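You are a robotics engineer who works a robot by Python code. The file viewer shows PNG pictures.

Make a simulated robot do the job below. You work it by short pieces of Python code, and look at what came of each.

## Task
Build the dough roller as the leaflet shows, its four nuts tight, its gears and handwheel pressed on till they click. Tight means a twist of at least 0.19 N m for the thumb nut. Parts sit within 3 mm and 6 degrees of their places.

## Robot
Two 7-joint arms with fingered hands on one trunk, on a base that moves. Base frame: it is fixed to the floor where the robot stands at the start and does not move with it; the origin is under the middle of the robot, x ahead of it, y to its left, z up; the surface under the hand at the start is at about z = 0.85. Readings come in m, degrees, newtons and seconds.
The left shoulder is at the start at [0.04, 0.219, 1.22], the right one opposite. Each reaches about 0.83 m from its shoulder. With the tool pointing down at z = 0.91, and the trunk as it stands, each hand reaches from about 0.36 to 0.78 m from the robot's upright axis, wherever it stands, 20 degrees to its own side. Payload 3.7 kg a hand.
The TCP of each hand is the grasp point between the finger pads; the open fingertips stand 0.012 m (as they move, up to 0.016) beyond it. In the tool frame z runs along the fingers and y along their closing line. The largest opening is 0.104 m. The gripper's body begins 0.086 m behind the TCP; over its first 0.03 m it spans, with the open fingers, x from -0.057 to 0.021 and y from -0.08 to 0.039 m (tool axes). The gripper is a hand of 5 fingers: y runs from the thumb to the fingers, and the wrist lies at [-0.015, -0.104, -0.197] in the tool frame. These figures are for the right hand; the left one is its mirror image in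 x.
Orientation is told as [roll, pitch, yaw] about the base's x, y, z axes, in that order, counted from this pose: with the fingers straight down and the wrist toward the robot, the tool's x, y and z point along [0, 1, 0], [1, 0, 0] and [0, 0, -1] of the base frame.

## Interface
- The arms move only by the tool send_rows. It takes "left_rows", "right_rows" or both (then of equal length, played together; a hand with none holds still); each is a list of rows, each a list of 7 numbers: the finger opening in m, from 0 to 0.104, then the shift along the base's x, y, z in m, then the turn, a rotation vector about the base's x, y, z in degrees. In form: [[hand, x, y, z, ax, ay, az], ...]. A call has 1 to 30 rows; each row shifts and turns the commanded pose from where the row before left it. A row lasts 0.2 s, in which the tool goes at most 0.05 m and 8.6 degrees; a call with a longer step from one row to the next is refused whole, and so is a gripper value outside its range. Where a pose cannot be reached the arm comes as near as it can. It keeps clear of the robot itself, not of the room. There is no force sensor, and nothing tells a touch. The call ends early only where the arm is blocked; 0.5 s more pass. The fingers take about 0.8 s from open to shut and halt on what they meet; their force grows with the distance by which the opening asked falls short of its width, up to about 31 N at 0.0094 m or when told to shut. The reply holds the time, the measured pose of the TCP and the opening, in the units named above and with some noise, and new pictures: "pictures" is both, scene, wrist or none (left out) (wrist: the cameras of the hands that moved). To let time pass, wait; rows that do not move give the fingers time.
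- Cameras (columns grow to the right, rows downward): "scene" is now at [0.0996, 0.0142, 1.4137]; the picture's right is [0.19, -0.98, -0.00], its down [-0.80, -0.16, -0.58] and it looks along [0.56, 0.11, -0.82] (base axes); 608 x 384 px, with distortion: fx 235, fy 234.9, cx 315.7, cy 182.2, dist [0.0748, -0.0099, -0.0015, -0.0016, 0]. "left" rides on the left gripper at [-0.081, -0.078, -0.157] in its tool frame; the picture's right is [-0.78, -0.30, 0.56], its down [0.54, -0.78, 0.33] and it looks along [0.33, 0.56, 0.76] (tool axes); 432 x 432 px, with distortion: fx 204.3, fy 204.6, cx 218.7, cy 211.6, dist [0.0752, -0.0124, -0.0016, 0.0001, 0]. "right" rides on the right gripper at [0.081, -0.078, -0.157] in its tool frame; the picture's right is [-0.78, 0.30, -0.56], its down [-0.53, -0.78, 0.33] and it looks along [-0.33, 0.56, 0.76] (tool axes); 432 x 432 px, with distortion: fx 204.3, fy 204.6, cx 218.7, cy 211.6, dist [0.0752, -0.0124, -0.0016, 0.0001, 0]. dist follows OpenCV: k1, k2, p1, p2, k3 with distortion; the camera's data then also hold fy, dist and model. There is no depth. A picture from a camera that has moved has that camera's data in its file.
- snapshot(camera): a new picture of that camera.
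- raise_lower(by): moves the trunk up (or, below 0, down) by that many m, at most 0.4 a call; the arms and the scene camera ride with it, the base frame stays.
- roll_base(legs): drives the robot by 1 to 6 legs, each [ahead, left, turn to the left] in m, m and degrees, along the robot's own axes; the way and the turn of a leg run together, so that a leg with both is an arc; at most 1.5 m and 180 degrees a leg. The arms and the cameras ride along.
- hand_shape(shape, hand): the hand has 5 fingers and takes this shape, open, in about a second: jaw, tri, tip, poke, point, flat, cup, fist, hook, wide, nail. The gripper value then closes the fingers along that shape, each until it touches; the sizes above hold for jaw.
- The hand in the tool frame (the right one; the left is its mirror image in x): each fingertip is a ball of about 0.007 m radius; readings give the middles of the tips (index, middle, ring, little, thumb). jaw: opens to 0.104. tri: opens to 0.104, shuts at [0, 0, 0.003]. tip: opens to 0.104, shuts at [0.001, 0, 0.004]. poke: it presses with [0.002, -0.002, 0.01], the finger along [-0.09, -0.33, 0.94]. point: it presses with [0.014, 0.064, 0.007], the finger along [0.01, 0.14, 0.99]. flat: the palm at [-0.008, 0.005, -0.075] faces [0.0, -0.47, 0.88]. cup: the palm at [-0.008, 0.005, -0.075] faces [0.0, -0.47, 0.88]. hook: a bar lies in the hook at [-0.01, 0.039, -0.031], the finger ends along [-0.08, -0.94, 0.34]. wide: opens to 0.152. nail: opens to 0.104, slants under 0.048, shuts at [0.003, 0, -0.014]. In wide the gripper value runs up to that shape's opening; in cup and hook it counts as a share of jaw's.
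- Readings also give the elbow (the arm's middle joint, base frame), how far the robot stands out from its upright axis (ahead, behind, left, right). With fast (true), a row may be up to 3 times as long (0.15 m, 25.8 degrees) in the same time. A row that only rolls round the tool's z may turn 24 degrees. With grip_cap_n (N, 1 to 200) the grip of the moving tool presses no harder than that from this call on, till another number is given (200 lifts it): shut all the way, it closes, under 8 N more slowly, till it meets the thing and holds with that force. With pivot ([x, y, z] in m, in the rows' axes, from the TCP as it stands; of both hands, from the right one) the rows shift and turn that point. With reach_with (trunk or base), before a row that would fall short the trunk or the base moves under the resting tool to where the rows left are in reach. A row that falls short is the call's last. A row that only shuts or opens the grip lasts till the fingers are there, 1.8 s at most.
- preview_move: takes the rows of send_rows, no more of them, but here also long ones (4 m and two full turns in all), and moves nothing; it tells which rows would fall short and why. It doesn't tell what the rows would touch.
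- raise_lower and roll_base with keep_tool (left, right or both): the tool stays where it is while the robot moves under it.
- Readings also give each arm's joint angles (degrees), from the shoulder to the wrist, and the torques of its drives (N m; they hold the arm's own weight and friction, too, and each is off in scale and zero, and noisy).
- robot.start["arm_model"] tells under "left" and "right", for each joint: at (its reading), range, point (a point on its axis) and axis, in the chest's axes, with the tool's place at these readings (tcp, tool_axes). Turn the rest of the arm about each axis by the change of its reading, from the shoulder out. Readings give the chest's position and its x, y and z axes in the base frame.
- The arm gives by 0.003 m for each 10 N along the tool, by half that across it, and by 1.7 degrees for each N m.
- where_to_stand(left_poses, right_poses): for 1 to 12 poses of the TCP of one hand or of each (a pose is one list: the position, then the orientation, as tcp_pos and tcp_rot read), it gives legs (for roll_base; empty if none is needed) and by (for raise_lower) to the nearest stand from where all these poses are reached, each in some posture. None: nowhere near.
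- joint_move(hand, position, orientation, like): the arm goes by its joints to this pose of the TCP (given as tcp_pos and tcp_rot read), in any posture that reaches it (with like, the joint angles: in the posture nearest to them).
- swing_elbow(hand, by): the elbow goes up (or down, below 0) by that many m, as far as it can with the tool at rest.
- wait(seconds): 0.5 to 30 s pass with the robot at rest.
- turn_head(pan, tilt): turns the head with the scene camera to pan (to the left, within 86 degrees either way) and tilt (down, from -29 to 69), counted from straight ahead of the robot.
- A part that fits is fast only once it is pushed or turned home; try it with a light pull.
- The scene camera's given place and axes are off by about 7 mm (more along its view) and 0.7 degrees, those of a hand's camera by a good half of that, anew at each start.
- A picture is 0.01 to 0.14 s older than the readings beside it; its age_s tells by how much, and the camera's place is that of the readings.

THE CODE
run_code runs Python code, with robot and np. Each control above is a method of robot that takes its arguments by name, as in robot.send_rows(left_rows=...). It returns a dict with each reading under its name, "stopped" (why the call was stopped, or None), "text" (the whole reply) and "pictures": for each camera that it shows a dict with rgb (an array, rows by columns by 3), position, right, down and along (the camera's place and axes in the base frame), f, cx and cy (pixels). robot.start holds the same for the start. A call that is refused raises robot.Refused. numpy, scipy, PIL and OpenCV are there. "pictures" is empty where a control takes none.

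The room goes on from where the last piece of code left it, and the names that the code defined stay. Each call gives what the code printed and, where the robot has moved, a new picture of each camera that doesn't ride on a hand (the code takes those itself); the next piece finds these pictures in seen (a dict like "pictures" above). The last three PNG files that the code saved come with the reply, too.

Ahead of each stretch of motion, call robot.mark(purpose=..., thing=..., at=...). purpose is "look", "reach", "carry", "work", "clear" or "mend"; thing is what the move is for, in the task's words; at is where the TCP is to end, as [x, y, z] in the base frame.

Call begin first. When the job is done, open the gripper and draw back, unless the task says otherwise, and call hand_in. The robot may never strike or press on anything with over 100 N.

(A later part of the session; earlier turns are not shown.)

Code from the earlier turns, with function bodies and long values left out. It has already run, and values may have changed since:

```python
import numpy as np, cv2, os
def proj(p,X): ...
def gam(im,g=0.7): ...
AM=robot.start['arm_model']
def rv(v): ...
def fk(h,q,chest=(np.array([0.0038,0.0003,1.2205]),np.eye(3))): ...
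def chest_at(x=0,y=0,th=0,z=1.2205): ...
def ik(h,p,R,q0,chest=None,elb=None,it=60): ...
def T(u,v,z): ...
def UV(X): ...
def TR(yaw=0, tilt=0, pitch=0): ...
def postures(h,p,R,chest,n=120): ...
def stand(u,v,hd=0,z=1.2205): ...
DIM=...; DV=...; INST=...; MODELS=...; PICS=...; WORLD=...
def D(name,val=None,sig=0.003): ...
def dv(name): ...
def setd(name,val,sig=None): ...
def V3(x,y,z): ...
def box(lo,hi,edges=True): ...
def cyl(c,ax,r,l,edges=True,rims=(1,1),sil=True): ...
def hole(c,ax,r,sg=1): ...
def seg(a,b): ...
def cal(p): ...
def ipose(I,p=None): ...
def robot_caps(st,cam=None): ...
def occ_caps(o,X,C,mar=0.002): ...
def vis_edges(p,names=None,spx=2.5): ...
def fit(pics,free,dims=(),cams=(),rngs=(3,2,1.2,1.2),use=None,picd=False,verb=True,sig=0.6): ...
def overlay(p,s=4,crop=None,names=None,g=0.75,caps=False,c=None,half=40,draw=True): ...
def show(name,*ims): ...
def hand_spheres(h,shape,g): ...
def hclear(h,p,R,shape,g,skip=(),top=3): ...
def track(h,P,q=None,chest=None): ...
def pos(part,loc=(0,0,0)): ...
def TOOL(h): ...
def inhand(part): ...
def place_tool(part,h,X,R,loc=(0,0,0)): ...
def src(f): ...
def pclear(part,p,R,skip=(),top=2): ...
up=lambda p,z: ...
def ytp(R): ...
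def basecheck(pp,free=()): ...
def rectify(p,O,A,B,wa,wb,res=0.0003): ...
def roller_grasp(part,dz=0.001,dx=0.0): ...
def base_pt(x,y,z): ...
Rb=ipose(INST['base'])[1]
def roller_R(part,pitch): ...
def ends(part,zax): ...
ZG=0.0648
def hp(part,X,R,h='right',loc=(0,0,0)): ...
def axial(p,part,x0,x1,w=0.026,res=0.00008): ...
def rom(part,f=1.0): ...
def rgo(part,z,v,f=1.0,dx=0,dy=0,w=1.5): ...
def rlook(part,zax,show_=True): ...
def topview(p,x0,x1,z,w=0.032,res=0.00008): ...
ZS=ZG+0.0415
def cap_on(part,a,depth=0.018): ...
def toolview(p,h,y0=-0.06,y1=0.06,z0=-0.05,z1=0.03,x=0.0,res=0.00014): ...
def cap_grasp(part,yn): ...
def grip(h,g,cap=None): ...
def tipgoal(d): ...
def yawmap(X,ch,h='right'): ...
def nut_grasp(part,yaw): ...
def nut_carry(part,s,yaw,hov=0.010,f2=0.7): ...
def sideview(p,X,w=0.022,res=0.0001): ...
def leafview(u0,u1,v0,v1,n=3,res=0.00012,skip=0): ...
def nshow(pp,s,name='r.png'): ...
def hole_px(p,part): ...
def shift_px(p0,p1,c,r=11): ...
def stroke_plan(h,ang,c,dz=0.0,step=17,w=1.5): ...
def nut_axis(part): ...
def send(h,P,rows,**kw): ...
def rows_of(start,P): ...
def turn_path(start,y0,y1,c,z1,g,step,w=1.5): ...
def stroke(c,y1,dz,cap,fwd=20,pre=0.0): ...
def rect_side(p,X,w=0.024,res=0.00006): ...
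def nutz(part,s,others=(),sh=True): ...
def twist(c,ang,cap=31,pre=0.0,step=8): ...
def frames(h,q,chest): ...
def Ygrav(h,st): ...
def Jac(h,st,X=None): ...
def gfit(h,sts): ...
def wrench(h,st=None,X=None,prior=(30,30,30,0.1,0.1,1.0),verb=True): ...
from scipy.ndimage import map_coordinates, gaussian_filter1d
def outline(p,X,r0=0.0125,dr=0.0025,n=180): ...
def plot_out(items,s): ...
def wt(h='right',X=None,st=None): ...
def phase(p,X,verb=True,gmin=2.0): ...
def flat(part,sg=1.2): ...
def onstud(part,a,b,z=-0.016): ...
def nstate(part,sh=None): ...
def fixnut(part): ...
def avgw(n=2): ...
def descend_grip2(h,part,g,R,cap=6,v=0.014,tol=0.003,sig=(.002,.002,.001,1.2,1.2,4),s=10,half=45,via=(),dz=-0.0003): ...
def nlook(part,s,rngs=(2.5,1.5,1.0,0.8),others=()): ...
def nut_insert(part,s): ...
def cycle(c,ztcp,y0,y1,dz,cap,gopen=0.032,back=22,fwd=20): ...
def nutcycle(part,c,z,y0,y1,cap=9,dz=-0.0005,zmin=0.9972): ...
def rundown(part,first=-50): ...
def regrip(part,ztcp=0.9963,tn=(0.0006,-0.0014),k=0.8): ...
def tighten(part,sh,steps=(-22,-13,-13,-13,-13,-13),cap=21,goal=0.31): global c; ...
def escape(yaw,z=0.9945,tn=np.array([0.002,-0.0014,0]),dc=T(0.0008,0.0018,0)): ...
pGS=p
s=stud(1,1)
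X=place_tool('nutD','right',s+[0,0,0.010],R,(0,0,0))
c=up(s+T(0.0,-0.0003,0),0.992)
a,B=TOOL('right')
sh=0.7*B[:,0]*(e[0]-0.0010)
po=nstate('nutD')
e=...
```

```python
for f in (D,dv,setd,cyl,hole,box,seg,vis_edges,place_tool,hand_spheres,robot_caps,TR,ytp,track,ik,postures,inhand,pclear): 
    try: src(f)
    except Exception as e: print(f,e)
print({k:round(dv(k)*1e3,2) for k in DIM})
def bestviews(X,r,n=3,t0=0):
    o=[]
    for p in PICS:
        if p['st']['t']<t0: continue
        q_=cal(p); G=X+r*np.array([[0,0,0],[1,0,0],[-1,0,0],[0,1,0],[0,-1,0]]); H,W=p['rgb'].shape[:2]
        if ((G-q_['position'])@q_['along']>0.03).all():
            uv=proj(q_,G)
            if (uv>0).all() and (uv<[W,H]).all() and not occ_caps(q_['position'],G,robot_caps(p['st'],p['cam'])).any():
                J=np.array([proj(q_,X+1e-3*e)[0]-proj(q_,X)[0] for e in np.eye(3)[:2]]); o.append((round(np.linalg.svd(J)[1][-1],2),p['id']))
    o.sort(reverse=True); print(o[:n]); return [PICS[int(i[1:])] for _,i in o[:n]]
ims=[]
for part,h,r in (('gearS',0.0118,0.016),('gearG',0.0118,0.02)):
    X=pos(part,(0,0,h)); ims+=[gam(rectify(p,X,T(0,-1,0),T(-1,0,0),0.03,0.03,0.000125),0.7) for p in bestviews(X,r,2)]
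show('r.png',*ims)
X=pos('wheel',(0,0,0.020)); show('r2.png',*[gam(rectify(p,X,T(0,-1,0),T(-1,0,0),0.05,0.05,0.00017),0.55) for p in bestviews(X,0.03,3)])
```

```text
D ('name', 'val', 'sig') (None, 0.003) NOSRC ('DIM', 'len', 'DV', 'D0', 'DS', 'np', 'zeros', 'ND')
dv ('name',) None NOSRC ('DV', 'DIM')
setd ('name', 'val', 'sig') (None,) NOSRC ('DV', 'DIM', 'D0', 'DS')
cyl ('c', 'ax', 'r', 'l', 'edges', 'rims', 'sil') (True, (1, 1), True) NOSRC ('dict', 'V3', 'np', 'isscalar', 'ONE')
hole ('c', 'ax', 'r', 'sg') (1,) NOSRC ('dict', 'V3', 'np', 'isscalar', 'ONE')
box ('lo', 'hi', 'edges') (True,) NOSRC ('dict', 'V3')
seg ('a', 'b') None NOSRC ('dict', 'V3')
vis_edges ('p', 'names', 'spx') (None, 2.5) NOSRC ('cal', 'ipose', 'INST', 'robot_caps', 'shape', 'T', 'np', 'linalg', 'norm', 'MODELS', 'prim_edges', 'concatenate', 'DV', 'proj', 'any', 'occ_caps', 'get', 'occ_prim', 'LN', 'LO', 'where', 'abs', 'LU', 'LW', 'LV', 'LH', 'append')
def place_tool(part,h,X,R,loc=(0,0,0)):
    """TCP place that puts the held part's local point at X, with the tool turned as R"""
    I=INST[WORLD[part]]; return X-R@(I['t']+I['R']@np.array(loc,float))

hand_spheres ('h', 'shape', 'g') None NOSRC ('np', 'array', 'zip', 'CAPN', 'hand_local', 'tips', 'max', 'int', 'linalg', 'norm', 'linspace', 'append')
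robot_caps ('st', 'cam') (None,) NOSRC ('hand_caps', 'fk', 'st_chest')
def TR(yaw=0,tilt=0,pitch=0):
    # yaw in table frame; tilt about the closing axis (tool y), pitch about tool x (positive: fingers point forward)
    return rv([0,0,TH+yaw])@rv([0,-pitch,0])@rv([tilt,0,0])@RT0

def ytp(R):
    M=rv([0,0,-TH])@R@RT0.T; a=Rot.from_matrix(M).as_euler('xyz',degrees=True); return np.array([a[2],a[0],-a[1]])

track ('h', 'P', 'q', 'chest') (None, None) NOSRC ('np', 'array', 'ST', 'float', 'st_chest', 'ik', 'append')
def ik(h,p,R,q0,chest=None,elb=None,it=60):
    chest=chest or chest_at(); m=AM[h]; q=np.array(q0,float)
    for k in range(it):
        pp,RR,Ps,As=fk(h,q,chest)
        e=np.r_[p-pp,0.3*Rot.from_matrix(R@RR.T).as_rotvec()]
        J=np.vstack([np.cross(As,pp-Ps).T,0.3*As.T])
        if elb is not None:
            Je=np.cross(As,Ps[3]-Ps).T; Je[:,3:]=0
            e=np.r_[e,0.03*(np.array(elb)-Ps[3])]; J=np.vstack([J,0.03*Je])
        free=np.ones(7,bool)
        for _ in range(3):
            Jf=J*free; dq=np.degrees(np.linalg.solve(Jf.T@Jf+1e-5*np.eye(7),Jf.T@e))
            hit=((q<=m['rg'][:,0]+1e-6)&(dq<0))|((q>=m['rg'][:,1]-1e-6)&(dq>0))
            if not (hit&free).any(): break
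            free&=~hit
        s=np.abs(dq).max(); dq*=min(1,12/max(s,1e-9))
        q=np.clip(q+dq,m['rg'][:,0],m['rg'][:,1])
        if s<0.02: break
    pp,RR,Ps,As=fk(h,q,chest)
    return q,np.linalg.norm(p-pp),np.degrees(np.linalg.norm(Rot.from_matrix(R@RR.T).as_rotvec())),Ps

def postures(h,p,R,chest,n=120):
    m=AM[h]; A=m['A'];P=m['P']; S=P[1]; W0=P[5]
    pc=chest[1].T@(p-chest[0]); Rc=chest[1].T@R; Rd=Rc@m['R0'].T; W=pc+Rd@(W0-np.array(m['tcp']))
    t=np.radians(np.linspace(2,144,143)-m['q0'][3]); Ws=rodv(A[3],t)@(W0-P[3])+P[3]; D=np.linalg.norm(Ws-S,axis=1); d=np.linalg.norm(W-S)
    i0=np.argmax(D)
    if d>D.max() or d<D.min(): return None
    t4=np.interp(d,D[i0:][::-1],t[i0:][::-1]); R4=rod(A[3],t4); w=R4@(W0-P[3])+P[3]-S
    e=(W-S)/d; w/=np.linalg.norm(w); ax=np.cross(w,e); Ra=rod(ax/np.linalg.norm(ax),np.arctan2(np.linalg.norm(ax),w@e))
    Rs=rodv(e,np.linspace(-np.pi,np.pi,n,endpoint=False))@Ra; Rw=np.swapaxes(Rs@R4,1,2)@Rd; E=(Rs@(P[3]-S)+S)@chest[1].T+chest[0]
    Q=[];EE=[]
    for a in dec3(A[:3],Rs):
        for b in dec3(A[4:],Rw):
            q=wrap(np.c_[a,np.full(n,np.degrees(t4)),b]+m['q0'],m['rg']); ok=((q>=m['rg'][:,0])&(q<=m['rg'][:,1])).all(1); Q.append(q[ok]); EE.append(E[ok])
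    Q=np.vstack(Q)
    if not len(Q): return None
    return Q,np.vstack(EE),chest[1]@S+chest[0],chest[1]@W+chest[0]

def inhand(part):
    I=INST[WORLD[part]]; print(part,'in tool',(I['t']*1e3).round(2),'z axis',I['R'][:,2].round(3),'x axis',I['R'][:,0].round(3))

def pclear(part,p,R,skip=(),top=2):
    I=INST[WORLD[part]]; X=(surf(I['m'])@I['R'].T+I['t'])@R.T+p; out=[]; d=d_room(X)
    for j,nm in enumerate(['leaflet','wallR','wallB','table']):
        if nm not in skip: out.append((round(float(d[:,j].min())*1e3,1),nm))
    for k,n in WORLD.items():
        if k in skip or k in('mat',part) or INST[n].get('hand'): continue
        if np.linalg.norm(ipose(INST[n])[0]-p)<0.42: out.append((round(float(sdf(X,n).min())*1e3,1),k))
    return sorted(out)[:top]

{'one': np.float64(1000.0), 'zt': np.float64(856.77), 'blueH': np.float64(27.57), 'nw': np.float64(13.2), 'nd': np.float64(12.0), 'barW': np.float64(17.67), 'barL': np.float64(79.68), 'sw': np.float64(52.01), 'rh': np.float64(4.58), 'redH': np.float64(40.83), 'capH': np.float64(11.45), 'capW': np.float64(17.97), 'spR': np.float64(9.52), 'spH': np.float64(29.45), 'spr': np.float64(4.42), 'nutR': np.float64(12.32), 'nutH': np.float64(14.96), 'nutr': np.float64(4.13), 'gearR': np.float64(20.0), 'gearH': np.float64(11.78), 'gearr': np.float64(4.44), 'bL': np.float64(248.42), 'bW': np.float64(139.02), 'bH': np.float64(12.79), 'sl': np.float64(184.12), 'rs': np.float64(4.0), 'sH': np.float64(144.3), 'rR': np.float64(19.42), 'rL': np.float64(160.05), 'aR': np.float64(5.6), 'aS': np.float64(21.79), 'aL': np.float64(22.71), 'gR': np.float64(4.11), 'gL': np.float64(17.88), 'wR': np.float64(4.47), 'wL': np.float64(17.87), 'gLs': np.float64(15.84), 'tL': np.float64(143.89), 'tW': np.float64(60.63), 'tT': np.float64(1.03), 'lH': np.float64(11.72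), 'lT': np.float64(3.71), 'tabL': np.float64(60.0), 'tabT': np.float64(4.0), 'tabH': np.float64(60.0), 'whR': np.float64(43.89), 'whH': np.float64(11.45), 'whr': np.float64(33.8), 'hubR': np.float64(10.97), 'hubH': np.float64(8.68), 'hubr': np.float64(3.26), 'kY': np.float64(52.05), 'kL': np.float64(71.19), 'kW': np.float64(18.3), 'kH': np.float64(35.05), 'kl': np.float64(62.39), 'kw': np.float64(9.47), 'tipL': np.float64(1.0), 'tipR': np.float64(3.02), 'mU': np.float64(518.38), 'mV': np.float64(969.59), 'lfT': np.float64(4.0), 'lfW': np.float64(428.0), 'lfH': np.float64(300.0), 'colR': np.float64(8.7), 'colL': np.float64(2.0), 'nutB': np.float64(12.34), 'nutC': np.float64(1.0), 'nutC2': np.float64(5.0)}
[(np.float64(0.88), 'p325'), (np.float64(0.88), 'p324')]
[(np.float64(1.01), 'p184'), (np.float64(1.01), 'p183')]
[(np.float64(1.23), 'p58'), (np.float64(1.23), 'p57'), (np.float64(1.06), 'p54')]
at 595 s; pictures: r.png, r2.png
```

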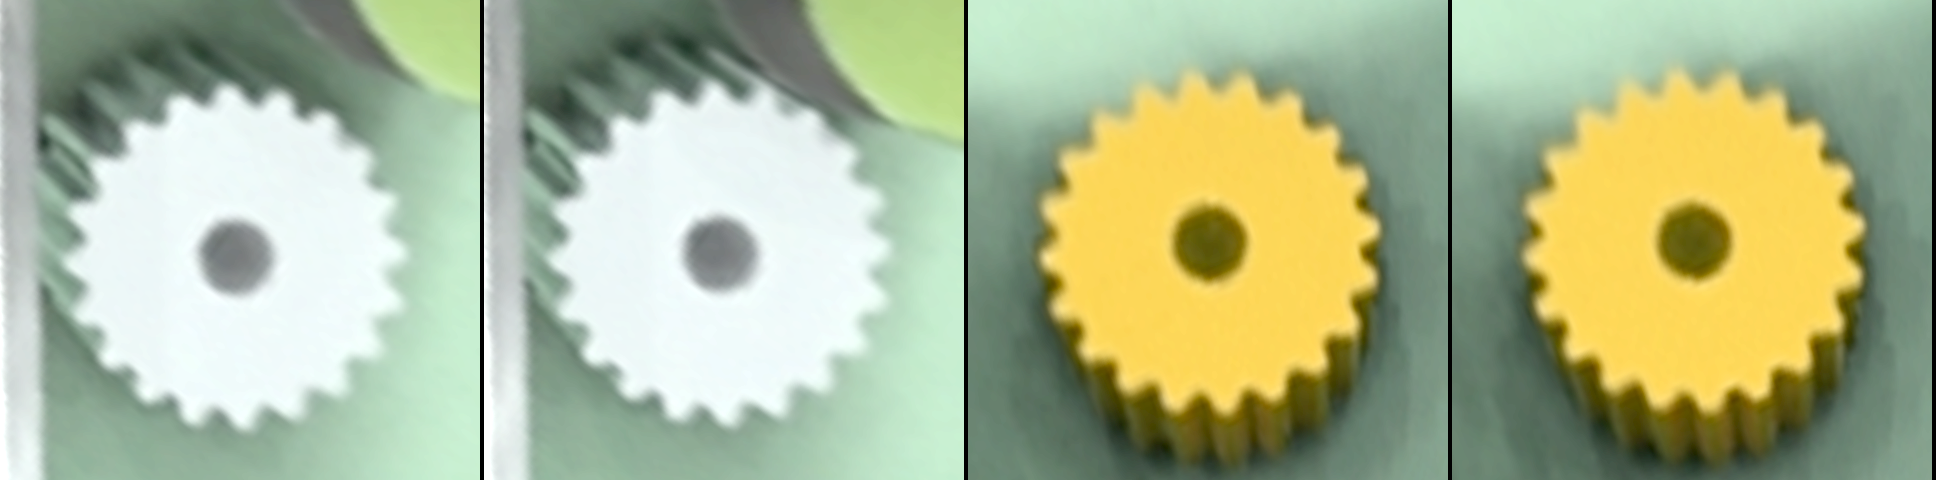

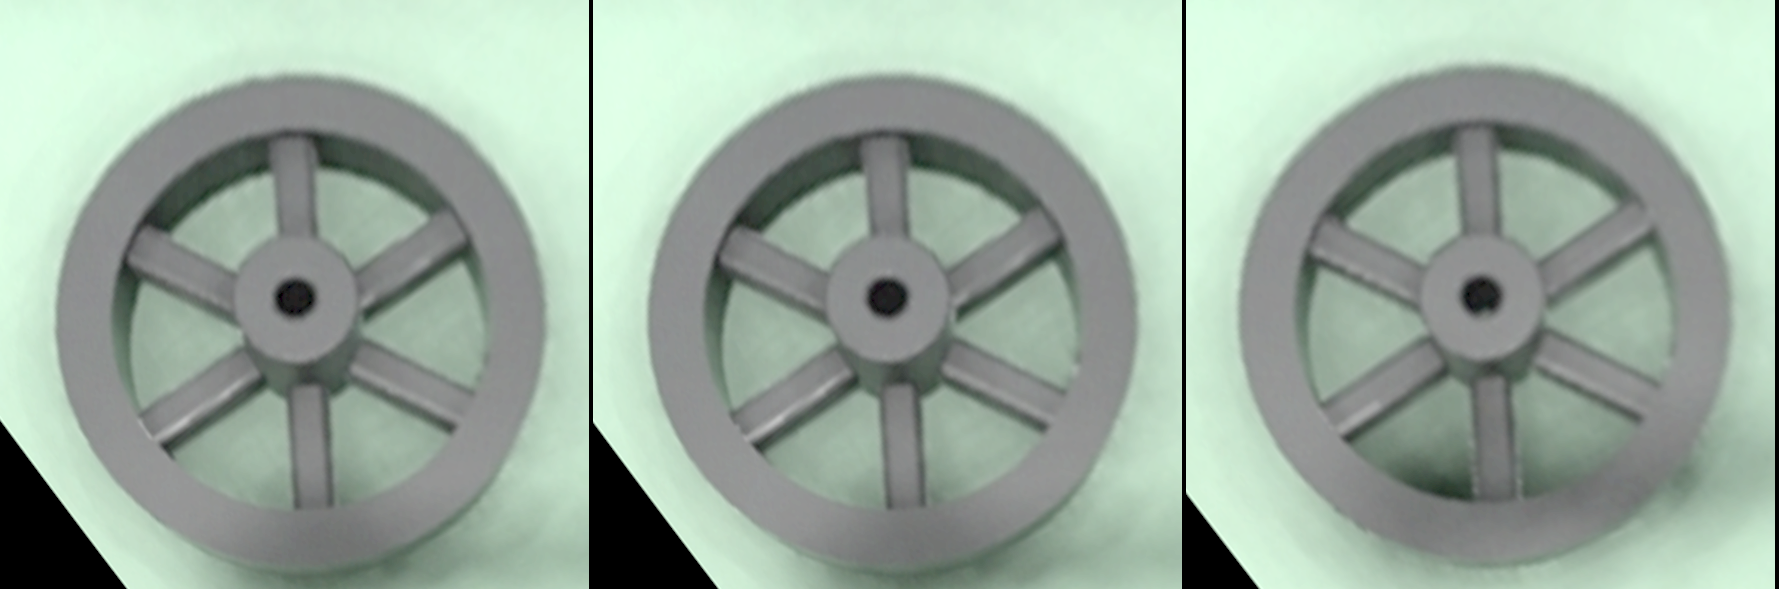

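```python
def toothprof(p,X,A=np.eye(3),n=720):
    q=cal(p); th=np.arange(n)*2*np.pi/n; rs=np.arange(0.0165,0.0245,0.0001); im=p['rgb'].astype(float)
    D_=np.c_[np.cos(th),np.sin(th)]@A[:,:2].T; uv=proj(q,(X+D_[:,None,:]*rs[None,:,None]).reshape(-1,3))
    V=np.stack([map_coordinates(im[...,k],[uv[:,1],uv[:,0]],order=3) for k in range(3)],-1).reshape(n,len(rs),3); return th,rs,V
pG=PICS[184]; X=pos('gearG',(0,0,0.0118)); th,rs,V=toothprof(pG,X)
f=V[...,0]-V[...,2]; fi=f[:,:5].mean(); a=np.clip((f/fi-0.3)/0.6,0,1); r=0.0165+a.sum(1)*1e-4
F=np.fft.rfft(r*1e3)/len(r); k=np.argsort(-abs(F))[:8]; print([(int(i),round(2*abs(F[i]),2),round(np.degrees(np.angle(F[i])),0)) for i in k])
show('r.png',cv2.resize(gam(np.clip(V,0,255).astype(np.uint8).transpose(1,0,2)[::-1],0.8),None,fx=2.5,fy=4,interpolation=cv2.INTER_CUBIC))
X=pos('gearS',(0,0,0.0118)); th,rs,V=toothprof(PICS[325],X); f=V.mean(2); fi=f[:,:5].mean(); a=np.clip((f/fi-0.6)/0.35,0,1); r2=0.0165+a.sum(1)*1e-4
F=np.fft.rfft(r2*1e3)/len(r); k=np.argsort(-abs(F))[:8]; print([(int(i),round(2*abs(F[i]),2),round(np.degrees(np.angle(F[i])),0)) for i in k])
print(np.percentile(r,[5,95]),np.percentile(r2,[5,95]))
print(INST['gearS'],INST['gearG'])
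print([ (m['k'],) for m in MODELS['gold']],[ (m['k'],) for m in MODELS['silver']],[ (m['k'],) for m in MODELS['wheel']],[ (m['k'],) for m in MODELS['tray']])
for nm in ('gold','silver','wheel','tray'):
    for m in MODELS[nm]: print(nm,{k:((v@DV[:len(v.T)] if False else (v@np.r_[DV,np.zeros(v.shape[-1]-len(DV))])*1e3).round(1) if isinstance(v,np.ndarray) else v) for k,v in m.items()})
```

```text
[(0, np.float64(40.11), np.float64(0.0)), (1, np.float64(0.93), np.float64(155.0)), (20, np.float64(0.79), np.float64(53.0)), (21, np.float64(0.23), np.float64(-165.0)), (19, np.float64(0.18), np.float64(74.0)), (22, np.float64(0.14), np.float64(-3.0)), (18, np.float64(0.1), np.float64(96.0)), (3, np.float64(0.09), np.float64(88.0))]
[(0, np.float64(40.85), np.float64(0.0)), (1, np.float64(2.42), np.float64(167.0)), (21, np.float64(0.69), np.float64(-58.0)), (19, np.float64(0.61), np.float64(111.0)), (22, np.float64(0.5), np.float64(133.0)), (2, np.float64(0.47), np.float64(-162.0)), (18, np.float64(0.46), np.float64(120.0)), (3, np.float64(0.31), np.float64(-64.0))]
[0.0185 0.0217] [0.0172 0.0233]
{'m': 'gear', 't': array([ 0.719 , -0.3203,  0.    ]), 'R': array([[ 0.9857, -0.1685,  0.    ],
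       [ 0.1685,  0.9857, -0.    ],
       [ 0.    ,  0.    ,  1.    ]]), 't0': array([ 0.719 , -0.3203,  0.    ]), 'R0': array([[ 0.9857, -0.1685,  0.    ],
       [ 0.1685,  0.9857, -0.    ],
       [ 0.    ,  0.    ,  1.    ]]), 'sig': array([0.01, 0.01, 0.  , 0.  , 0.  , 0.  ]), 'ax': array([[ 0.9857, -0.1685,  0.    ],
       [ 0.1685,  0.9857,  0.    ],
       [ 0.    ,  0.    ,  1.    ]])} {'m': 'gear', 't': array([ 0.5546, -0.0097,  0.    ]), 'R': array([[ 0.9857, -0.1685,  0.    ],
       [ 0.1685,  0.9857, -0.    ],
       [-0.    , -0.    ,  1.    ]]), 't0': array([ 0.5546, -0.0097,  0.    ]), 'R0': array([[ 0.9857, -0.1685,  0.    ],
       [ 0.1685,  0.9857,  0.    ],
       [ 0.    ,  0.    ,  1.    ]]), 'sig': array([0.01, 0.01, 0.  , 0.  , 0.  , 0.  ]), 'ax': array([[ 0.9857, -0.1685,  0.    ],
       [ 0.1685,  0.9857,  0.    ],
       [ 0.    ,  0.    ,  1.    ]])}
[('cyl',), ('cyl',), ('cyl',), ('cyl',), ('cyl',), ('cyl',), ('cyl',)] [('cyl',), ('cyl',), ('cyl',), ('cyl',), ('cyl',), ('cyl',)] [('cyl',), ('hole',), ('cyl',), ('hole',)] [('box',), ('box',), ('box',), ('box',), ('seg',), ('seg',), ('seg',), ('seg',), ('seg',), ('seg',), ('seg',), ('seg',), ('seg',), ('seg',)]
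gold {'k': 'cyl', 'c': array([-80.,   0.,   0.]), 'ax': 0, 'r': np.float64(19.4), 'l': np.float64(160.0), 'edges': True, 'rims': (1, 1), 'sil': True}
gold {'k': 'cyl', 'c': array([-101.8,    0. ,    0. ]), 'ax': 0, 'r': np.float64(5.6), 'l': np.float64(21.8), 'edges': True, 'rims': (1, 0), 'sil': True}
gold {'k': 'cyl', 'c': array([80.,  0.,  0.]), 'ax': 0, 'r': np.float64(5.6), 'l': np.float64(22.7), 'edges': True, 'rims': (0, 0), 'sil': True}
gold {'k': 'cyl', 'c': array([102.7,   0. ,   0. ]), 'ax': 0, 'r': np.float64(4.1), 'l': np.float64(17.9), 'edges': True, 'rims': (0, 0), 'sil': True}
gold {'k': 'cyl', 'c': array([120.6,   0. ,   0. ]), 'ax': 0, 'r': np.float64(4.5), 'l': np.float64(17.9), 'edges': True, 'rims': (0, 1), 'sil': True}
gold {'k': 'cyl', 'c': array([-82.,   0.,   0.]), 'ax': 0, 'r': np.float64(8.7), 'l': np.float64(2.0), 'edges': False, 'rims': (1, 0), 'sil': False}
gold {'k': 'cyl', 'c': array([80.,  0.,  0.]), 'ax': 0, 'r': np.float64(8.7), 'l': np.float64(2.0), 'edges': False, 'rims': (0, 1), 'sil': False}
silver {'k': 'cyl', 'c': array([-80.,   0.,   0.]), 'ax': 0, 'r': np.float64(19.4), 'l': np.float64(160.0), 'edges': True, 'rims': (1, 1), 'sil': True}
silver {'k': 'cyl', 'c': array([-101.8,    0. ,    0. ]), 'ax': 0, 'r': np.float64(5.6), 'l': np.float64(21.8), 'edges': True, 'rims': (1, 0), 'sil': True}
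silver {'k': 'cyl', 'c': array([80.,  0.,  0.]), 'ax': 0, 'r': np.float64(5.6), 'l': np.float64(22.7), 'edges': True, 'rims': (0, 0), 'sil': True}
silver {'k': 'cyl', 'c': array([102.7,   0. ,   0. ]), 'ax': 0, 'r': np.float64(4.1), 'l': np.float64(15.8), 'edges': True, 'rims': (0, 1), 'sil': True}
silver {'k': 'cyl', 'c': array([-82.,   0.,   0.]), 'ax': 0, 'r': np.float64(8.7), 'l': np.float64(2.0), 'edges': False, 'rims': (1, 0), 'sil': False}
silver {'k': 'cyl', 'c': array([80.,  0.,  0.]), 'ax': 0, 'r': np.float64(8.7), 'l': np.float64(2.0), 'edges': False, 'rims': (0, 1), 'sil': False}
wheel {'k': 'cyl', 'c': array([0., 0., 0.]), 'ax': 2, 'r': np.float64(43.9), 'l': np.float64(11.5), 'edges': True, 'rims': (1, 1), 'sil': True}
wheel {'k': 'hole', 'c': array([ 0. ,  0. , 11.5]), 'ax': 2, 'r': np.float64(33.8), 'sg': 1, 'edges': True}
wheel {'k': 'cyl', 'c': array([ 0. ,  0. , 11.5]), 'ax': 2, 'r': np.float64(11.0), 'l': np.float64(8.7), 'edges': True, 'rims': (0, 1), 'sil': False}
wheel {'k': 'hole', 'c': array([ 0. ,  0. , 20.1]), 'ax': 2, 'r': np.float64(3.3), 'sg': 1, 'edges': True}
tray {'k': 'box', 'lo': array([-71.9, -30.3,  -1. ]), 'hi': array([71.9, 30.3,  0. ]), 'edges': False}
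tray {'k': 'box', 'lo': array([-71.9, -30.3,   0. ]), 'hi': array([-68.2,  30.3,  11.7]), 'edges': False}
tray {'k': 'box', 'lo': array([ 68.2, -30.3,   0. ]), 'hi': array([71.9, 30.3, 11.7]), 'edges': False}
tray {'k': 'box', 'lo': array([-30.,  -2., -60.]), 'hi': array([30.,  2., -1.]), 'edges': False}
tray {'k': 'seg', 'a': array([-71.9,  30.3,  -1. ]), 'b': array([71.9, 30.3, -1. ]), 'edges': True}
tray {'k': 'seg', 'a': array([ 71.9, -30.3,  -1. ]), 'b': array([71.9, 30.3, -1. ]), 'edges': True}
tray {'k': 'seg', 'a': array([ 71.9, -30.3,  11.7]), 'b': array([71.9, 30.3, 11.7]), 'edges': True}
tray {'k': 'seg', 'a': array([ 68.2, -30.3,  11.7]), 'b': array([68.2, 30.3, 11.7]), 'edges': True}
tray {'k': 'seg', 'a': array([ 68.2, -30.3,   0. ]), 'b': array([68.2, 30.3,  0. ]), 'edges': True}
tray {'k': 'seg', 'a': array([-71.9, -30.3,  -1. ]), 'b': array([ 71.9, -30.3,  -1. ]), 'edges': True}
tray {'k': 'seg', 'a': array([-71.9, -30.3,  -1. ]), 'b': array([-71.9,  30.3,  -1. ]), 'edges': True}
tray {'k': 'seg', 'a': array([-71.9, -30.3,  11.7]), 'b': array([-71.9,  30.3,  11.7]), 'edges': True}
tray {'k': 'seg', 'a': array([-68.2, -30.3,  11.7]), 'b': array([-68.2,  30.3,  11.7]), 'edges': True}
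tray {'k': 'seg', 'a': array([-68.2, -30.3,   0. ]), 'b': array([-68.2,  30.3,   0. ]), 'edges': True}
at 595 s; pictures: r.png
```

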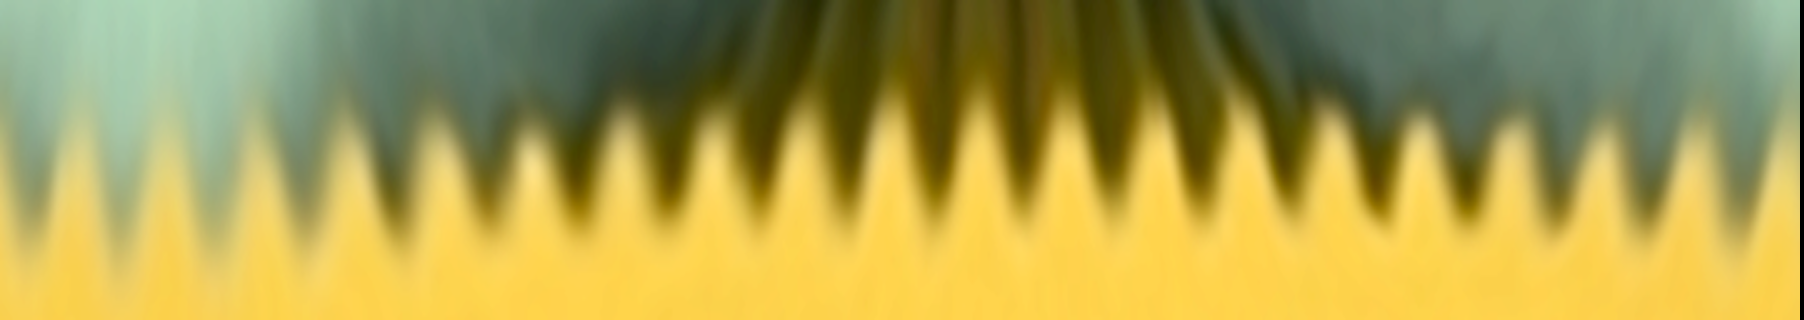

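```python
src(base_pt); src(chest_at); print(Rb,ZG,ZS)
def RH(rho,pitch=0):
    z=Rb[:,0]; y=np.cos(np.radians(rho))*np.array([0,0,-1.])-np.sin(np.radians(rho))*Rb[:,1]; return np.c_[np.cross(y,z),y,z]
print(base_pt(-0.12,0,0.065),UV(base_pt(-0.12,0,0.065)))
for rho in (-75,-60,-45,-30,0,30,60,90):
    print(rho,hclear('right',base_pt(-0.119,0,ZG),RH(rho),'tri',0.044,skip=('mat',),top=3),hclear('right',base_pt(-0.119,0,ZS),RH(rho),'tri',0.044,skip=('mat',),top=3))
```

```text
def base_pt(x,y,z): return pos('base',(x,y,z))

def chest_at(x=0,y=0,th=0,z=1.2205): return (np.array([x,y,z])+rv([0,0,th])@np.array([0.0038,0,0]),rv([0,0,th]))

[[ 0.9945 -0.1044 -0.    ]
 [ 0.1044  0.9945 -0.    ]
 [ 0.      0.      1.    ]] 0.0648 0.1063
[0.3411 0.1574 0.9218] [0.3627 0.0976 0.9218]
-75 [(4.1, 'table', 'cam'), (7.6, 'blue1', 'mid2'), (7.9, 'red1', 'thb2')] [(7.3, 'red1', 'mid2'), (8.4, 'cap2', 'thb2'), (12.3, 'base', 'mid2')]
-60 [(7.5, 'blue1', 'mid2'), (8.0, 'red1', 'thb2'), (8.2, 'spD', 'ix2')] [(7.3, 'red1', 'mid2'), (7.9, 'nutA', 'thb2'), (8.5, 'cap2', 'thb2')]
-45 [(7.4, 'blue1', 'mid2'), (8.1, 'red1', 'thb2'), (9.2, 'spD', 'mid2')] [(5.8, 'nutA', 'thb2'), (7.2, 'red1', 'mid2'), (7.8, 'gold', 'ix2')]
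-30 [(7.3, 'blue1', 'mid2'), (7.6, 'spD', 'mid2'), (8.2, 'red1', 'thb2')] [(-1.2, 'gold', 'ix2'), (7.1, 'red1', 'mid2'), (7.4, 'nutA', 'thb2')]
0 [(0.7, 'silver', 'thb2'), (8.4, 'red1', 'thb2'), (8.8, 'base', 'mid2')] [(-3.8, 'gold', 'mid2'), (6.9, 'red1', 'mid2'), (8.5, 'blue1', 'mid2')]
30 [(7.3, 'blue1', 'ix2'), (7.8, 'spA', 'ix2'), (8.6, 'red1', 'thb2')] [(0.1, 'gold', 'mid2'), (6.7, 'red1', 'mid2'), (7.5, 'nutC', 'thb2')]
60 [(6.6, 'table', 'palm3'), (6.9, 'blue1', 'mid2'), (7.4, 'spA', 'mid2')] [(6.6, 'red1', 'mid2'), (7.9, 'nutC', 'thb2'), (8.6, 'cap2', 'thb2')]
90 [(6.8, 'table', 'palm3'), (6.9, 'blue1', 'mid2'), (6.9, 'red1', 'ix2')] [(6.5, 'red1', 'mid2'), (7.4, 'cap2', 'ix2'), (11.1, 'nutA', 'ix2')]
at 595 s; pictures: none, as the robot has not moved
```

```python
def torso_clear(Ps,tcp,ch):
    # distance of forearm and hand axis to the trunk's upright axis (below the chest)
    pts=np.array([Ps[3]+(Ps[5]-Ps[3])*f for f in np.linspace(0,1,8)]+[Ps[5]+(tcp-Ps[5])*f for f in (0.3,0.6)]); L=(pts-ch[0])@ch[1]
    return np.hypot(L[:,0],L[:,1]).min()
def bestpost(X,R,ch,ez=1.15,h='right'):
    o=postures(h,X,R,ch)
    if o is None: return None
    Q,E,S,W=o; k=(((E-ch[0])@ch[1])[:,1]*(-1 if h=='right' else 1)>0.12)&(Q[:,0]>-30)
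    if not k.any(): return None
    return Q[k],E[k],W
for (u,v,hd) in [(-0.116,0.10,21.5),(-0.148,0.10,21.5),(-0.148,0.12,30),(-0.148,0.12,10),(-0.2,0.12,21.5),(-0.2,0.12,0),(-0.25,0.12,10)]:
    ch=stand(u,v,hd); print('STAND',u,v,hd)
    for nm,X,R in (('S in',base_pt(-0.119,0,ZS),RH(-60)),('S out',base_pt(-0.160,0,ZS),RH(-60)),('G in',base_pt(-0.119,0,ZG),RH(-57)),('G out',base_pt(-0.185,0,ZG),RH(-57))):
        o=bestpost(X,R,ch)
        if o is None: print('  ',nm,'none'); continue
        Q,E,W=o; mar=np.minimum(Q-AM['right']['rg'][:,0],AM['right']['rg'][:,1]-Q).min(1); k=Q[:,5]<0
        for sel,lab in ((Q[:,5]<0,'q6<0'),(Q[:,5]>=0,'q6>0')):
            if not sel.any(): continue
            i=np.where(sel)[0][np.argmin(np.abs(E[sel,2]-1.13)-0.002*np.minimum(mar[sel],15))]; _,_,Ps,_=fk('right',Q[i],ch)
            print('  ',nm,lab,'Ez %.2f-%.2f'%(E[sel,2].min(),E[sel,2].max()),'q',Q[i].round(0),'E',(UV(E[i])*1e3).round(0),'W',(UV(W)*1e3).round(0),'torso %.0f'%(torso_clear(Ps,X,ch)*1e3))
```

```text
STAND -0.116 0.1 21.5
   S in q6<0 Ez 0.91-1.22 q [  66.   49. -114.  134.  -26.  -82.   -9.] E [ 272. -226. 1126.] W [ 162.   28. 1028.] torso 284
   S in q6>0 Ez 0.92-1.22 q [  66.   49. -114.  134.  154.   82.  171.] E [ 272. -226. 1126.] W [ 162.   28. 1028.] torso 284
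   S out q6<0 Ez 0.92-1.20 q [  71.   41. -125.  138.  -27.  -95.   -5.] E [ 290. -187. 1130.] W [ 121.   30. 1028.] torso 244
   S out q6>0 Ez 0.92-1.20 q [  65.   44. -119.  138.  151.   92.  170.] E [ 277. -204. 1111.] W [ 121.   30. 1028.] torso 244
   G in q6<0 Ez 0.91-1.19 q [  71.   42. -127.  128.  -26.  -85.   -2.] E [ 288. -193. 1132.] W [162.  31. 991.] torso 283
   G in q6>0 Ez 0.92-1.19 q [  62.   46. -115.  128.  151.   81.  171.] E [ 268. -217. 1105.] W [162.  31. 991.] torso 283
   G out q6<0 Ez 0.93-1.16 q [  73.   29. -138.  134.  -24. -105.    6.] E [ 303. -122. 1127.] W [ 96.  35. 991.] torso 219
   G out q6>0 Ez 0.93-1.16 q [  75.   27. -141.  134.  157.  106. -172.] E [ 307. -110. 1134.] W [ 96.  35. 991.] torso 219
STAND -0.148 0.1 21.5
   S in q6<0 Ez 0.91-1.23 q [  67.   51. -111.  130.  -24.  -75.  -10.] E [ 237. -236. 1133.] W [ 162.   28. 1028.] torso 315
   S in q6>0 Ez 0.94-1.23 q [  63.   52. -107.  130.  156.   74.  168.] E [ 230. -242. 1122.] W [ 162.   28. 1028.] torso 315
   S out q6<0 Ez 0.91-1.22 q [  70.   46. -119.  135.  -26.  -86.   -7.] E [ 249. -212. 1133.] W [ 121.   30. 1028.] torso 274
   S out q6>0 Ez 0.92-1.22 q [  66.   48. -115.  135.  154.   85.  171.] E [ 242. -220. 1123.] W [ 121.   30. 1028.] torso 275
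   G in q6<0 Ez 0.91-1.20 q [  70.   46. -121.  124.  -25.  -77.   -4.] E [ 249. -211. 1132.] W [162.  31. 991.] torso 314
   G in q6>0 Ez 0.92-1.20 q [  63.   48. -113.  124.  153.   75.  171.] E [ 236. -225. 1113.] W [162.  31. 991.] torso 314
   G out q6<0 Ez 0.92-1.17 q [  72.   37. -132.  131.  -26.  -95.    1.] E [ 264. -163. 1127.] W [ 96.  35. 991.] torso 249
   G out q6>0 Ez 0.92-1.17 q [  78.   31. -140.  131.  158.   98. -172.] E [ 277. -131. 1151.] W [ 96.  35. 991.] torso 249
STAND -0.148 0.12 30
   S in q6<0 Ez 0.92-1.20 q [  53.   66. -101.  136.  -31.  -75.  -10.] E [ 237. -237. 1131.] W [ 162.   28. 1028.] torso 320
   S in q6>0 Ez 0.92-1.20 q [  53.   66. -101.  136.  149.   75.  170.] E [ 237. -237. 1131.] W [ 162.   28. 1028.] torso 321
   S out q6<0 Ez 0.93-1.19 q [  59.   61. -114.  141.  -34.  -87.   -8.] E [ 253. -212. 1128.] W [ 121.   30. 1028.] torso 281
   S out q6>0 Ez 0.94-1.19 q [  59.   61. -114.  141.  146.   87.  172.] E [ 253. -212. 1128.] W [ 121.   30. 1028.] torso 281
   G in q6<0 Ez 0.92-1.19 q [  61.   61. -116.  130.  -32.  -78.   -4.] E [ 256. -209. 1131.] W [162.  31. 991.] torso 320
   G in q6>0 Ez 0.93-1.19 q [  50.   63. -104.  130.  147.   75.  171.] E [ 239. -224. 1114.] W [162.  31. 991.] torso 320
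   G out q6<0 Ez 0.95-1.15 q [  71.   46. -138.  136.  -32. -101.    4.] E [ 289. -135. 1132.] W [ 96.  35. 991.] torso 256
   G out q6>0 Ez 0.95-1.15 q [  75.   42. -144.  136.  150.  104. -171.] E [ 299. -111. 1145.] W [ 96.  35. 991.] torso 256
STAND -0.148 0.12 10
   S in q6<0 Ez 0.90-1.25 q [  70.   43. -110.  124.  -21.  -66.  -12.] E [ 190. -246. 1130.] W [ 162.   28. 1028.] torso 320
   S in q6>0 Ez 0.98-1.25 q [  70.   43. -110.  124.  159.   66.  168.] E [ 190. -246. 1130.] W [ 162.   28. 1028.] torso 320
   S out q6<0 Ez 0.91-1.24 q [  72.   40. -117.  130.  -23.  -76.   -9.] E [ 199. -232. 1133.] W [ 121.   30. 1028.] torso 280
   S out q6>0 Ez 0.93-1.23 q [  69.   41. -114.  130.  156.   75.  168.] E [ 192. -238. 1123.] W [ 121.   30. 1028.] torso 280
   G in q6<0 Ez 0.90-1.22 q [  71.   38. -119.  118.  -24.  -68.   -7.] E [ 202. -225. 1129.] W [162.  31. 991.] torso 319
   G in q6>0 Ez 0.94-1.22 q [  68.   39. -115.  118.  156.   67.  171.] E [ 195. -231. 1119.] W [162.  31. 991.] torso 319
   G out q6<0 Ez 0.91-1.19 q [  73.   32. -129.  127.  -26.  -84.   -2.] E [ 216. -193. 1131.] W [ 96.  35. 991.] torso 255
   G out q6>0 Ez 0.91-1.19 q [  66.   36. -120.  127.  152.   80.  170.] E [ 196. -217. 1104.] W [ 96.  35. 991.] torso 255
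STAND -0.2 0.12 21.5
   S in q6<0 Ez 0.90-1.24 q [  62.   57. -100.  123.  -22.  -61.  -13.] E [ 165. -247. 1132.] W [ 162.   28. 1028.] torso 370
   S in q6>0 Ez 0.91-1.24 q [  62.   57. -100.  123.  158.   61.  167.] E [ 165. -247. 1132.] W [ 162.   28. 1028.] torso 370
   S out q6<0 Ez 0.91-1.23 q [  62.   56. -105.  130.  -25.  -70.  -12.] E [ 166. -242. 1127.] W [ 121.   30. 1028.] torso 330
   S out q6>0 Ez 0.96-1.23 q [  62.   56. -105.  130.  155.   70.  168.] E [ 166. -242. 1127.] W [ 121.   30. 1028.] torso 330
   G in q6<0 Ez 0.90-1.21 q [  67.   53. -112.  118.  -25.  -64.   -6.] E [ 181. -224. 1134.] W [162.  31. 991.] torso 369
   G in q6>0 Ez 0.91-1.21 q [  63.   54. -108.  118.  154.   62.  171.] E [ 174. -230. 1125.] W [162.  31. 991.] torso 370
   G out q6<0 Ez 0.91-1.19 q [  69.   49. -122.  127.  -28.  -78.   -4.] E [ 190. -205. 1131.] W [ 96.  35. 991.] torso 305
   G out q6>0 Ez 0.92-1.19 q [  62.   51. -113.  127.  151.   76.  171.] E [ 176. -220. 1113.] W [ 96.  35. 991.] torso 305
STAND -0.2 0.12 0
   S in q6<0 Ez 0.91-1.27 q [  71.   31. -105.  107.  -15.  -50.  -16.] E [ 107. -244. 1126.] W [ 162.   28. 1028.] torso 369
   S in q6>0 Ez 1.15-1.24 q [  76.   29. -112.  107.  164.   52.  171.] E [ 117. -237. 1147.] W [ 162.   28. 1028.] torso 370
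   S out q6<0 Ez 0.91-1.27 q [  71.   31. -108.  115.  -17.  -58.  -15.] E [ 105. -246. 1125.] W [ 121.   30. 1028.] torso 329
   S out q6>0 Ez 1.07-1.23 q [  71.   31. -108.  115.  163.   58.  165.] E [ 105. -246. 1125.] W [ 121.   30. 1028.] torso 329
   G in q6<0 Ez 0.91-1.23 q [  72.   27. -113.  102.  -20.  -51.   -9.] E [ 116. -226. 1126.] W [162.  31. 991.] torso 369
   G in q6>0 Ez 1.03-1.23 q [  72.   27. -113.  102.  160.   51.  171.] E [ 116. -226. 1126.] W [162.  31. 991.] torso 369
   G out q6<0 Ez 0.90-1.23 q [  74.   26. -121.  113.  -21.  -65.   -7.] E [ 119. -222. 1131.] W [ 96.  35. 991.] torso 304
   G out q6>0 Ez 0.95-1.21 q [  71.   27. -118.  113.  158.   64.  171.] E [ 113. -227. 1121.] W [ 96.  35. 991.] torso 304
STAND -0.25 0.12 10
   S in q6<0 Ez 0.91-1.26 q [  71.   41. -103.  105.  -16.  -48.  -14.] E [  94. -238. 1134.] W [ 162.   28. 1028.] torso 418
   S in q6>0 Ez 0.92-1.26 q [  74.   40. -106.  105.  164.   48.  169.] E [  99. -235. 1145.] W [ 162.   28. 1028.] torso 418
   S out q6<0 Ez 0.91-1.26 q [  70.   42. -106.  113.  -18.  -55.  -13.] E [  92. -242. 1134.] W [ 121.   30. 1028.] torso 378
   S out q6>0 Ez 1.09-1.26 q [  70.   42. -106.  113.  162.   55.  167.] E [  92. -242. 1134.] W [ 121.   30. 1028.] torso 378
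   G in q6<0 Ez 0.91-1.23 q [  70.   38. -108.  100.  -20.  -48.   -9.] E [ 100. -222. 1126.] W [162.  31. 991.] torso 418
   G in q6>0 Ez 0.92-1.23 q [  70.   38. -108.  100.  160.   48.  171.] E [ 100. -222. 1126.] W [162.  31. 991.] torso 418
   G out q6<0 Ez 0.90-1.22 q [  72.   38. -116.  112.  -22.  -61.   -6.] E [ 102. -222. 1133.] W [ 96.  35. 991.] torso 353
   G out q6>0 Ez 0.97-1.22 q [  69.   39. -113.  112.  158.   60.  171.] E [  96. -227. 1123.] W [ 96.  35. 991.] torso 353
at 595 s; pictures: none, as the robot has not moved
```

```python
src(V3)
base_gear=MODELS['gear'][:2]; teeth=[]
P2=lambda r,a,z:(r*np.cos(np.radians(a)),r*np.sin(np.radians(a)),z)
for k in range(20):
    for sg in (-1,1): teeth.append(seg(P2(0.0192,18*k+sg*6.3,0.0118),P2(0.0214,18*k+sg*2.4,0.0118)))
MODELS['gear']=base_gear+teeth
setd('gearR',0.0186,1e-5)
def gphase(p,part,verb=True):
    I=INST[WORLD[part]]; t,Rw=ipose(I,p); th,rs,V=toothprof(p,t+Rw[:,2]*0.0118,Rw)
    q=cal(p); P_=t+Rw[:,2]*0.0118+0.0205*np.c_[np.cos(th),np.sin(th)]@Rw[:,:2].T; ok=~occ_caps(q['position'],P_,robot_caps(p['st'],p['cam']))
    inn=np.median(V[ok][:,:6].reshape(-1,3),0); f=-np.linalg.norm(V[:,(rs>0.0195)&(rs<0.0212)].mean(1)-inn,axis=1); f=f-gaussian_filter1d(f,20,mode='wrap')
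    z=(f*ok*np.exp(-20j*th)).sum()/ok.sum(); ph=-np.degrees(np.angle(z))/20
    if verb: print('tooth phase %.1f amp %.1f vis %.2f'%(ph,2*abs(z),ok.mean()))
    return ph
def gset(p,part):
    I=INST[WORLD[part]]; ph=gphase(p,part); I['R']=I['R']@rv([0,0,ph]); I['R0']=I['R0']@rv([0,0,ph])
for part,ids in (('gearS',(324,325)),('gearG',(183,184))):
    I=INST[part]; I['sig'][5]=np.radians(3)
    ps=[PICS[i] for i in ids]
    fit(ps,[part],use=[part],picd=False,rngs=(2,1.2),verb=False) if False else None
    gset(ps[0],part); fit(ps,[part],use=[part],picd=False,rngs=(1.5,1.0,0.8),verb=True); I['t0']=I['t'].copy(); I['R0']=I['R'].copy()
show('r.png',overlay(PICS[325],12,c=pos('gearS'),half=35),overlay(PICS[184],12,c=pos('gearG'),half=35))
def gear_grasp(part,yaw,h=0.0146): R=TR(yaw); return pos(part,(0,0,h))+R[:,1]*0.002,R
for yaw in range(-110,60,10):
    g,R=gear_grasp('gearS',yaw); print(yaw,hclear('right',g,R,'tri',0.056,skip=('gearS','mat','table'),top=3))
```

```text
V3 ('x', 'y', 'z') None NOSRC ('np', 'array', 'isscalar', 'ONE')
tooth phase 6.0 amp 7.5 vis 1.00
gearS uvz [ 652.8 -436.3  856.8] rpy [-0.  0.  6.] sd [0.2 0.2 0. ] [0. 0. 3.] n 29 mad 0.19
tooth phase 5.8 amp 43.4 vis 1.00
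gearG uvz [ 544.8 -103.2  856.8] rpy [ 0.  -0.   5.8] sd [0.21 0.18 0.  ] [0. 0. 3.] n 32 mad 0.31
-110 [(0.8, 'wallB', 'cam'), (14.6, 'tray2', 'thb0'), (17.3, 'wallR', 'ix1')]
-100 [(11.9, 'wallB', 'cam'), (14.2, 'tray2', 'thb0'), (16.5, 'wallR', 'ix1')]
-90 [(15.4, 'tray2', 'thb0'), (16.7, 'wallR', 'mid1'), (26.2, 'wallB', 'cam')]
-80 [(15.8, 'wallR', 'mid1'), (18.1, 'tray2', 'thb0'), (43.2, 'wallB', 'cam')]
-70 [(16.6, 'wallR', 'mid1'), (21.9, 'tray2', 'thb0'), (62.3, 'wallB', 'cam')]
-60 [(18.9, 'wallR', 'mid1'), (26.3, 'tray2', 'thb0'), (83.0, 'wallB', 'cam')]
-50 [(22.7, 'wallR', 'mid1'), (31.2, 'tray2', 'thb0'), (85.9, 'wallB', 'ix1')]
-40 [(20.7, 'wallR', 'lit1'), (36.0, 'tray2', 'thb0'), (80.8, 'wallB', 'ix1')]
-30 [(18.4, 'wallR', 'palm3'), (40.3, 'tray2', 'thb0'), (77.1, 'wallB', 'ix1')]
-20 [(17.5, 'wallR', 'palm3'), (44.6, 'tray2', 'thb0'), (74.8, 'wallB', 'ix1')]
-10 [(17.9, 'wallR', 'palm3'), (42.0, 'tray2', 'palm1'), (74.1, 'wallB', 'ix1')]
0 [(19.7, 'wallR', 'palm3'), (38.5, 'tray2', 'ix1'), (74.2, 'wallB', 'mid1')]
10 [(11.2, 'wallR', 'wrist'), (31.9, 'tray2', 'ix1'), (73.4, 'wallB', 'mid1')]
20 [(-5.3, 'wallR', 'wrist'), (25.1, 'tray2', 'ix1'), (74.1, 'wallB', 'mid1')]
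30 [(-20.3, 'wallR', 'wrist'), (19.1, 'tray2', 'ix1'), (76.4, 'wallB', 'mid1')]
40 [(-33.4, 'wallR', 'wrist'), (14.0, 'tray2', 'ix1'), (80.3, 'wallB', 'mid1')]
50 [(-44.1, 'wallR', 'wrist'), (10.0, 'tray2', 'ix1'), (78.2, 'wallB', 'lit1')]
at 595 s; pictures: r.png
```

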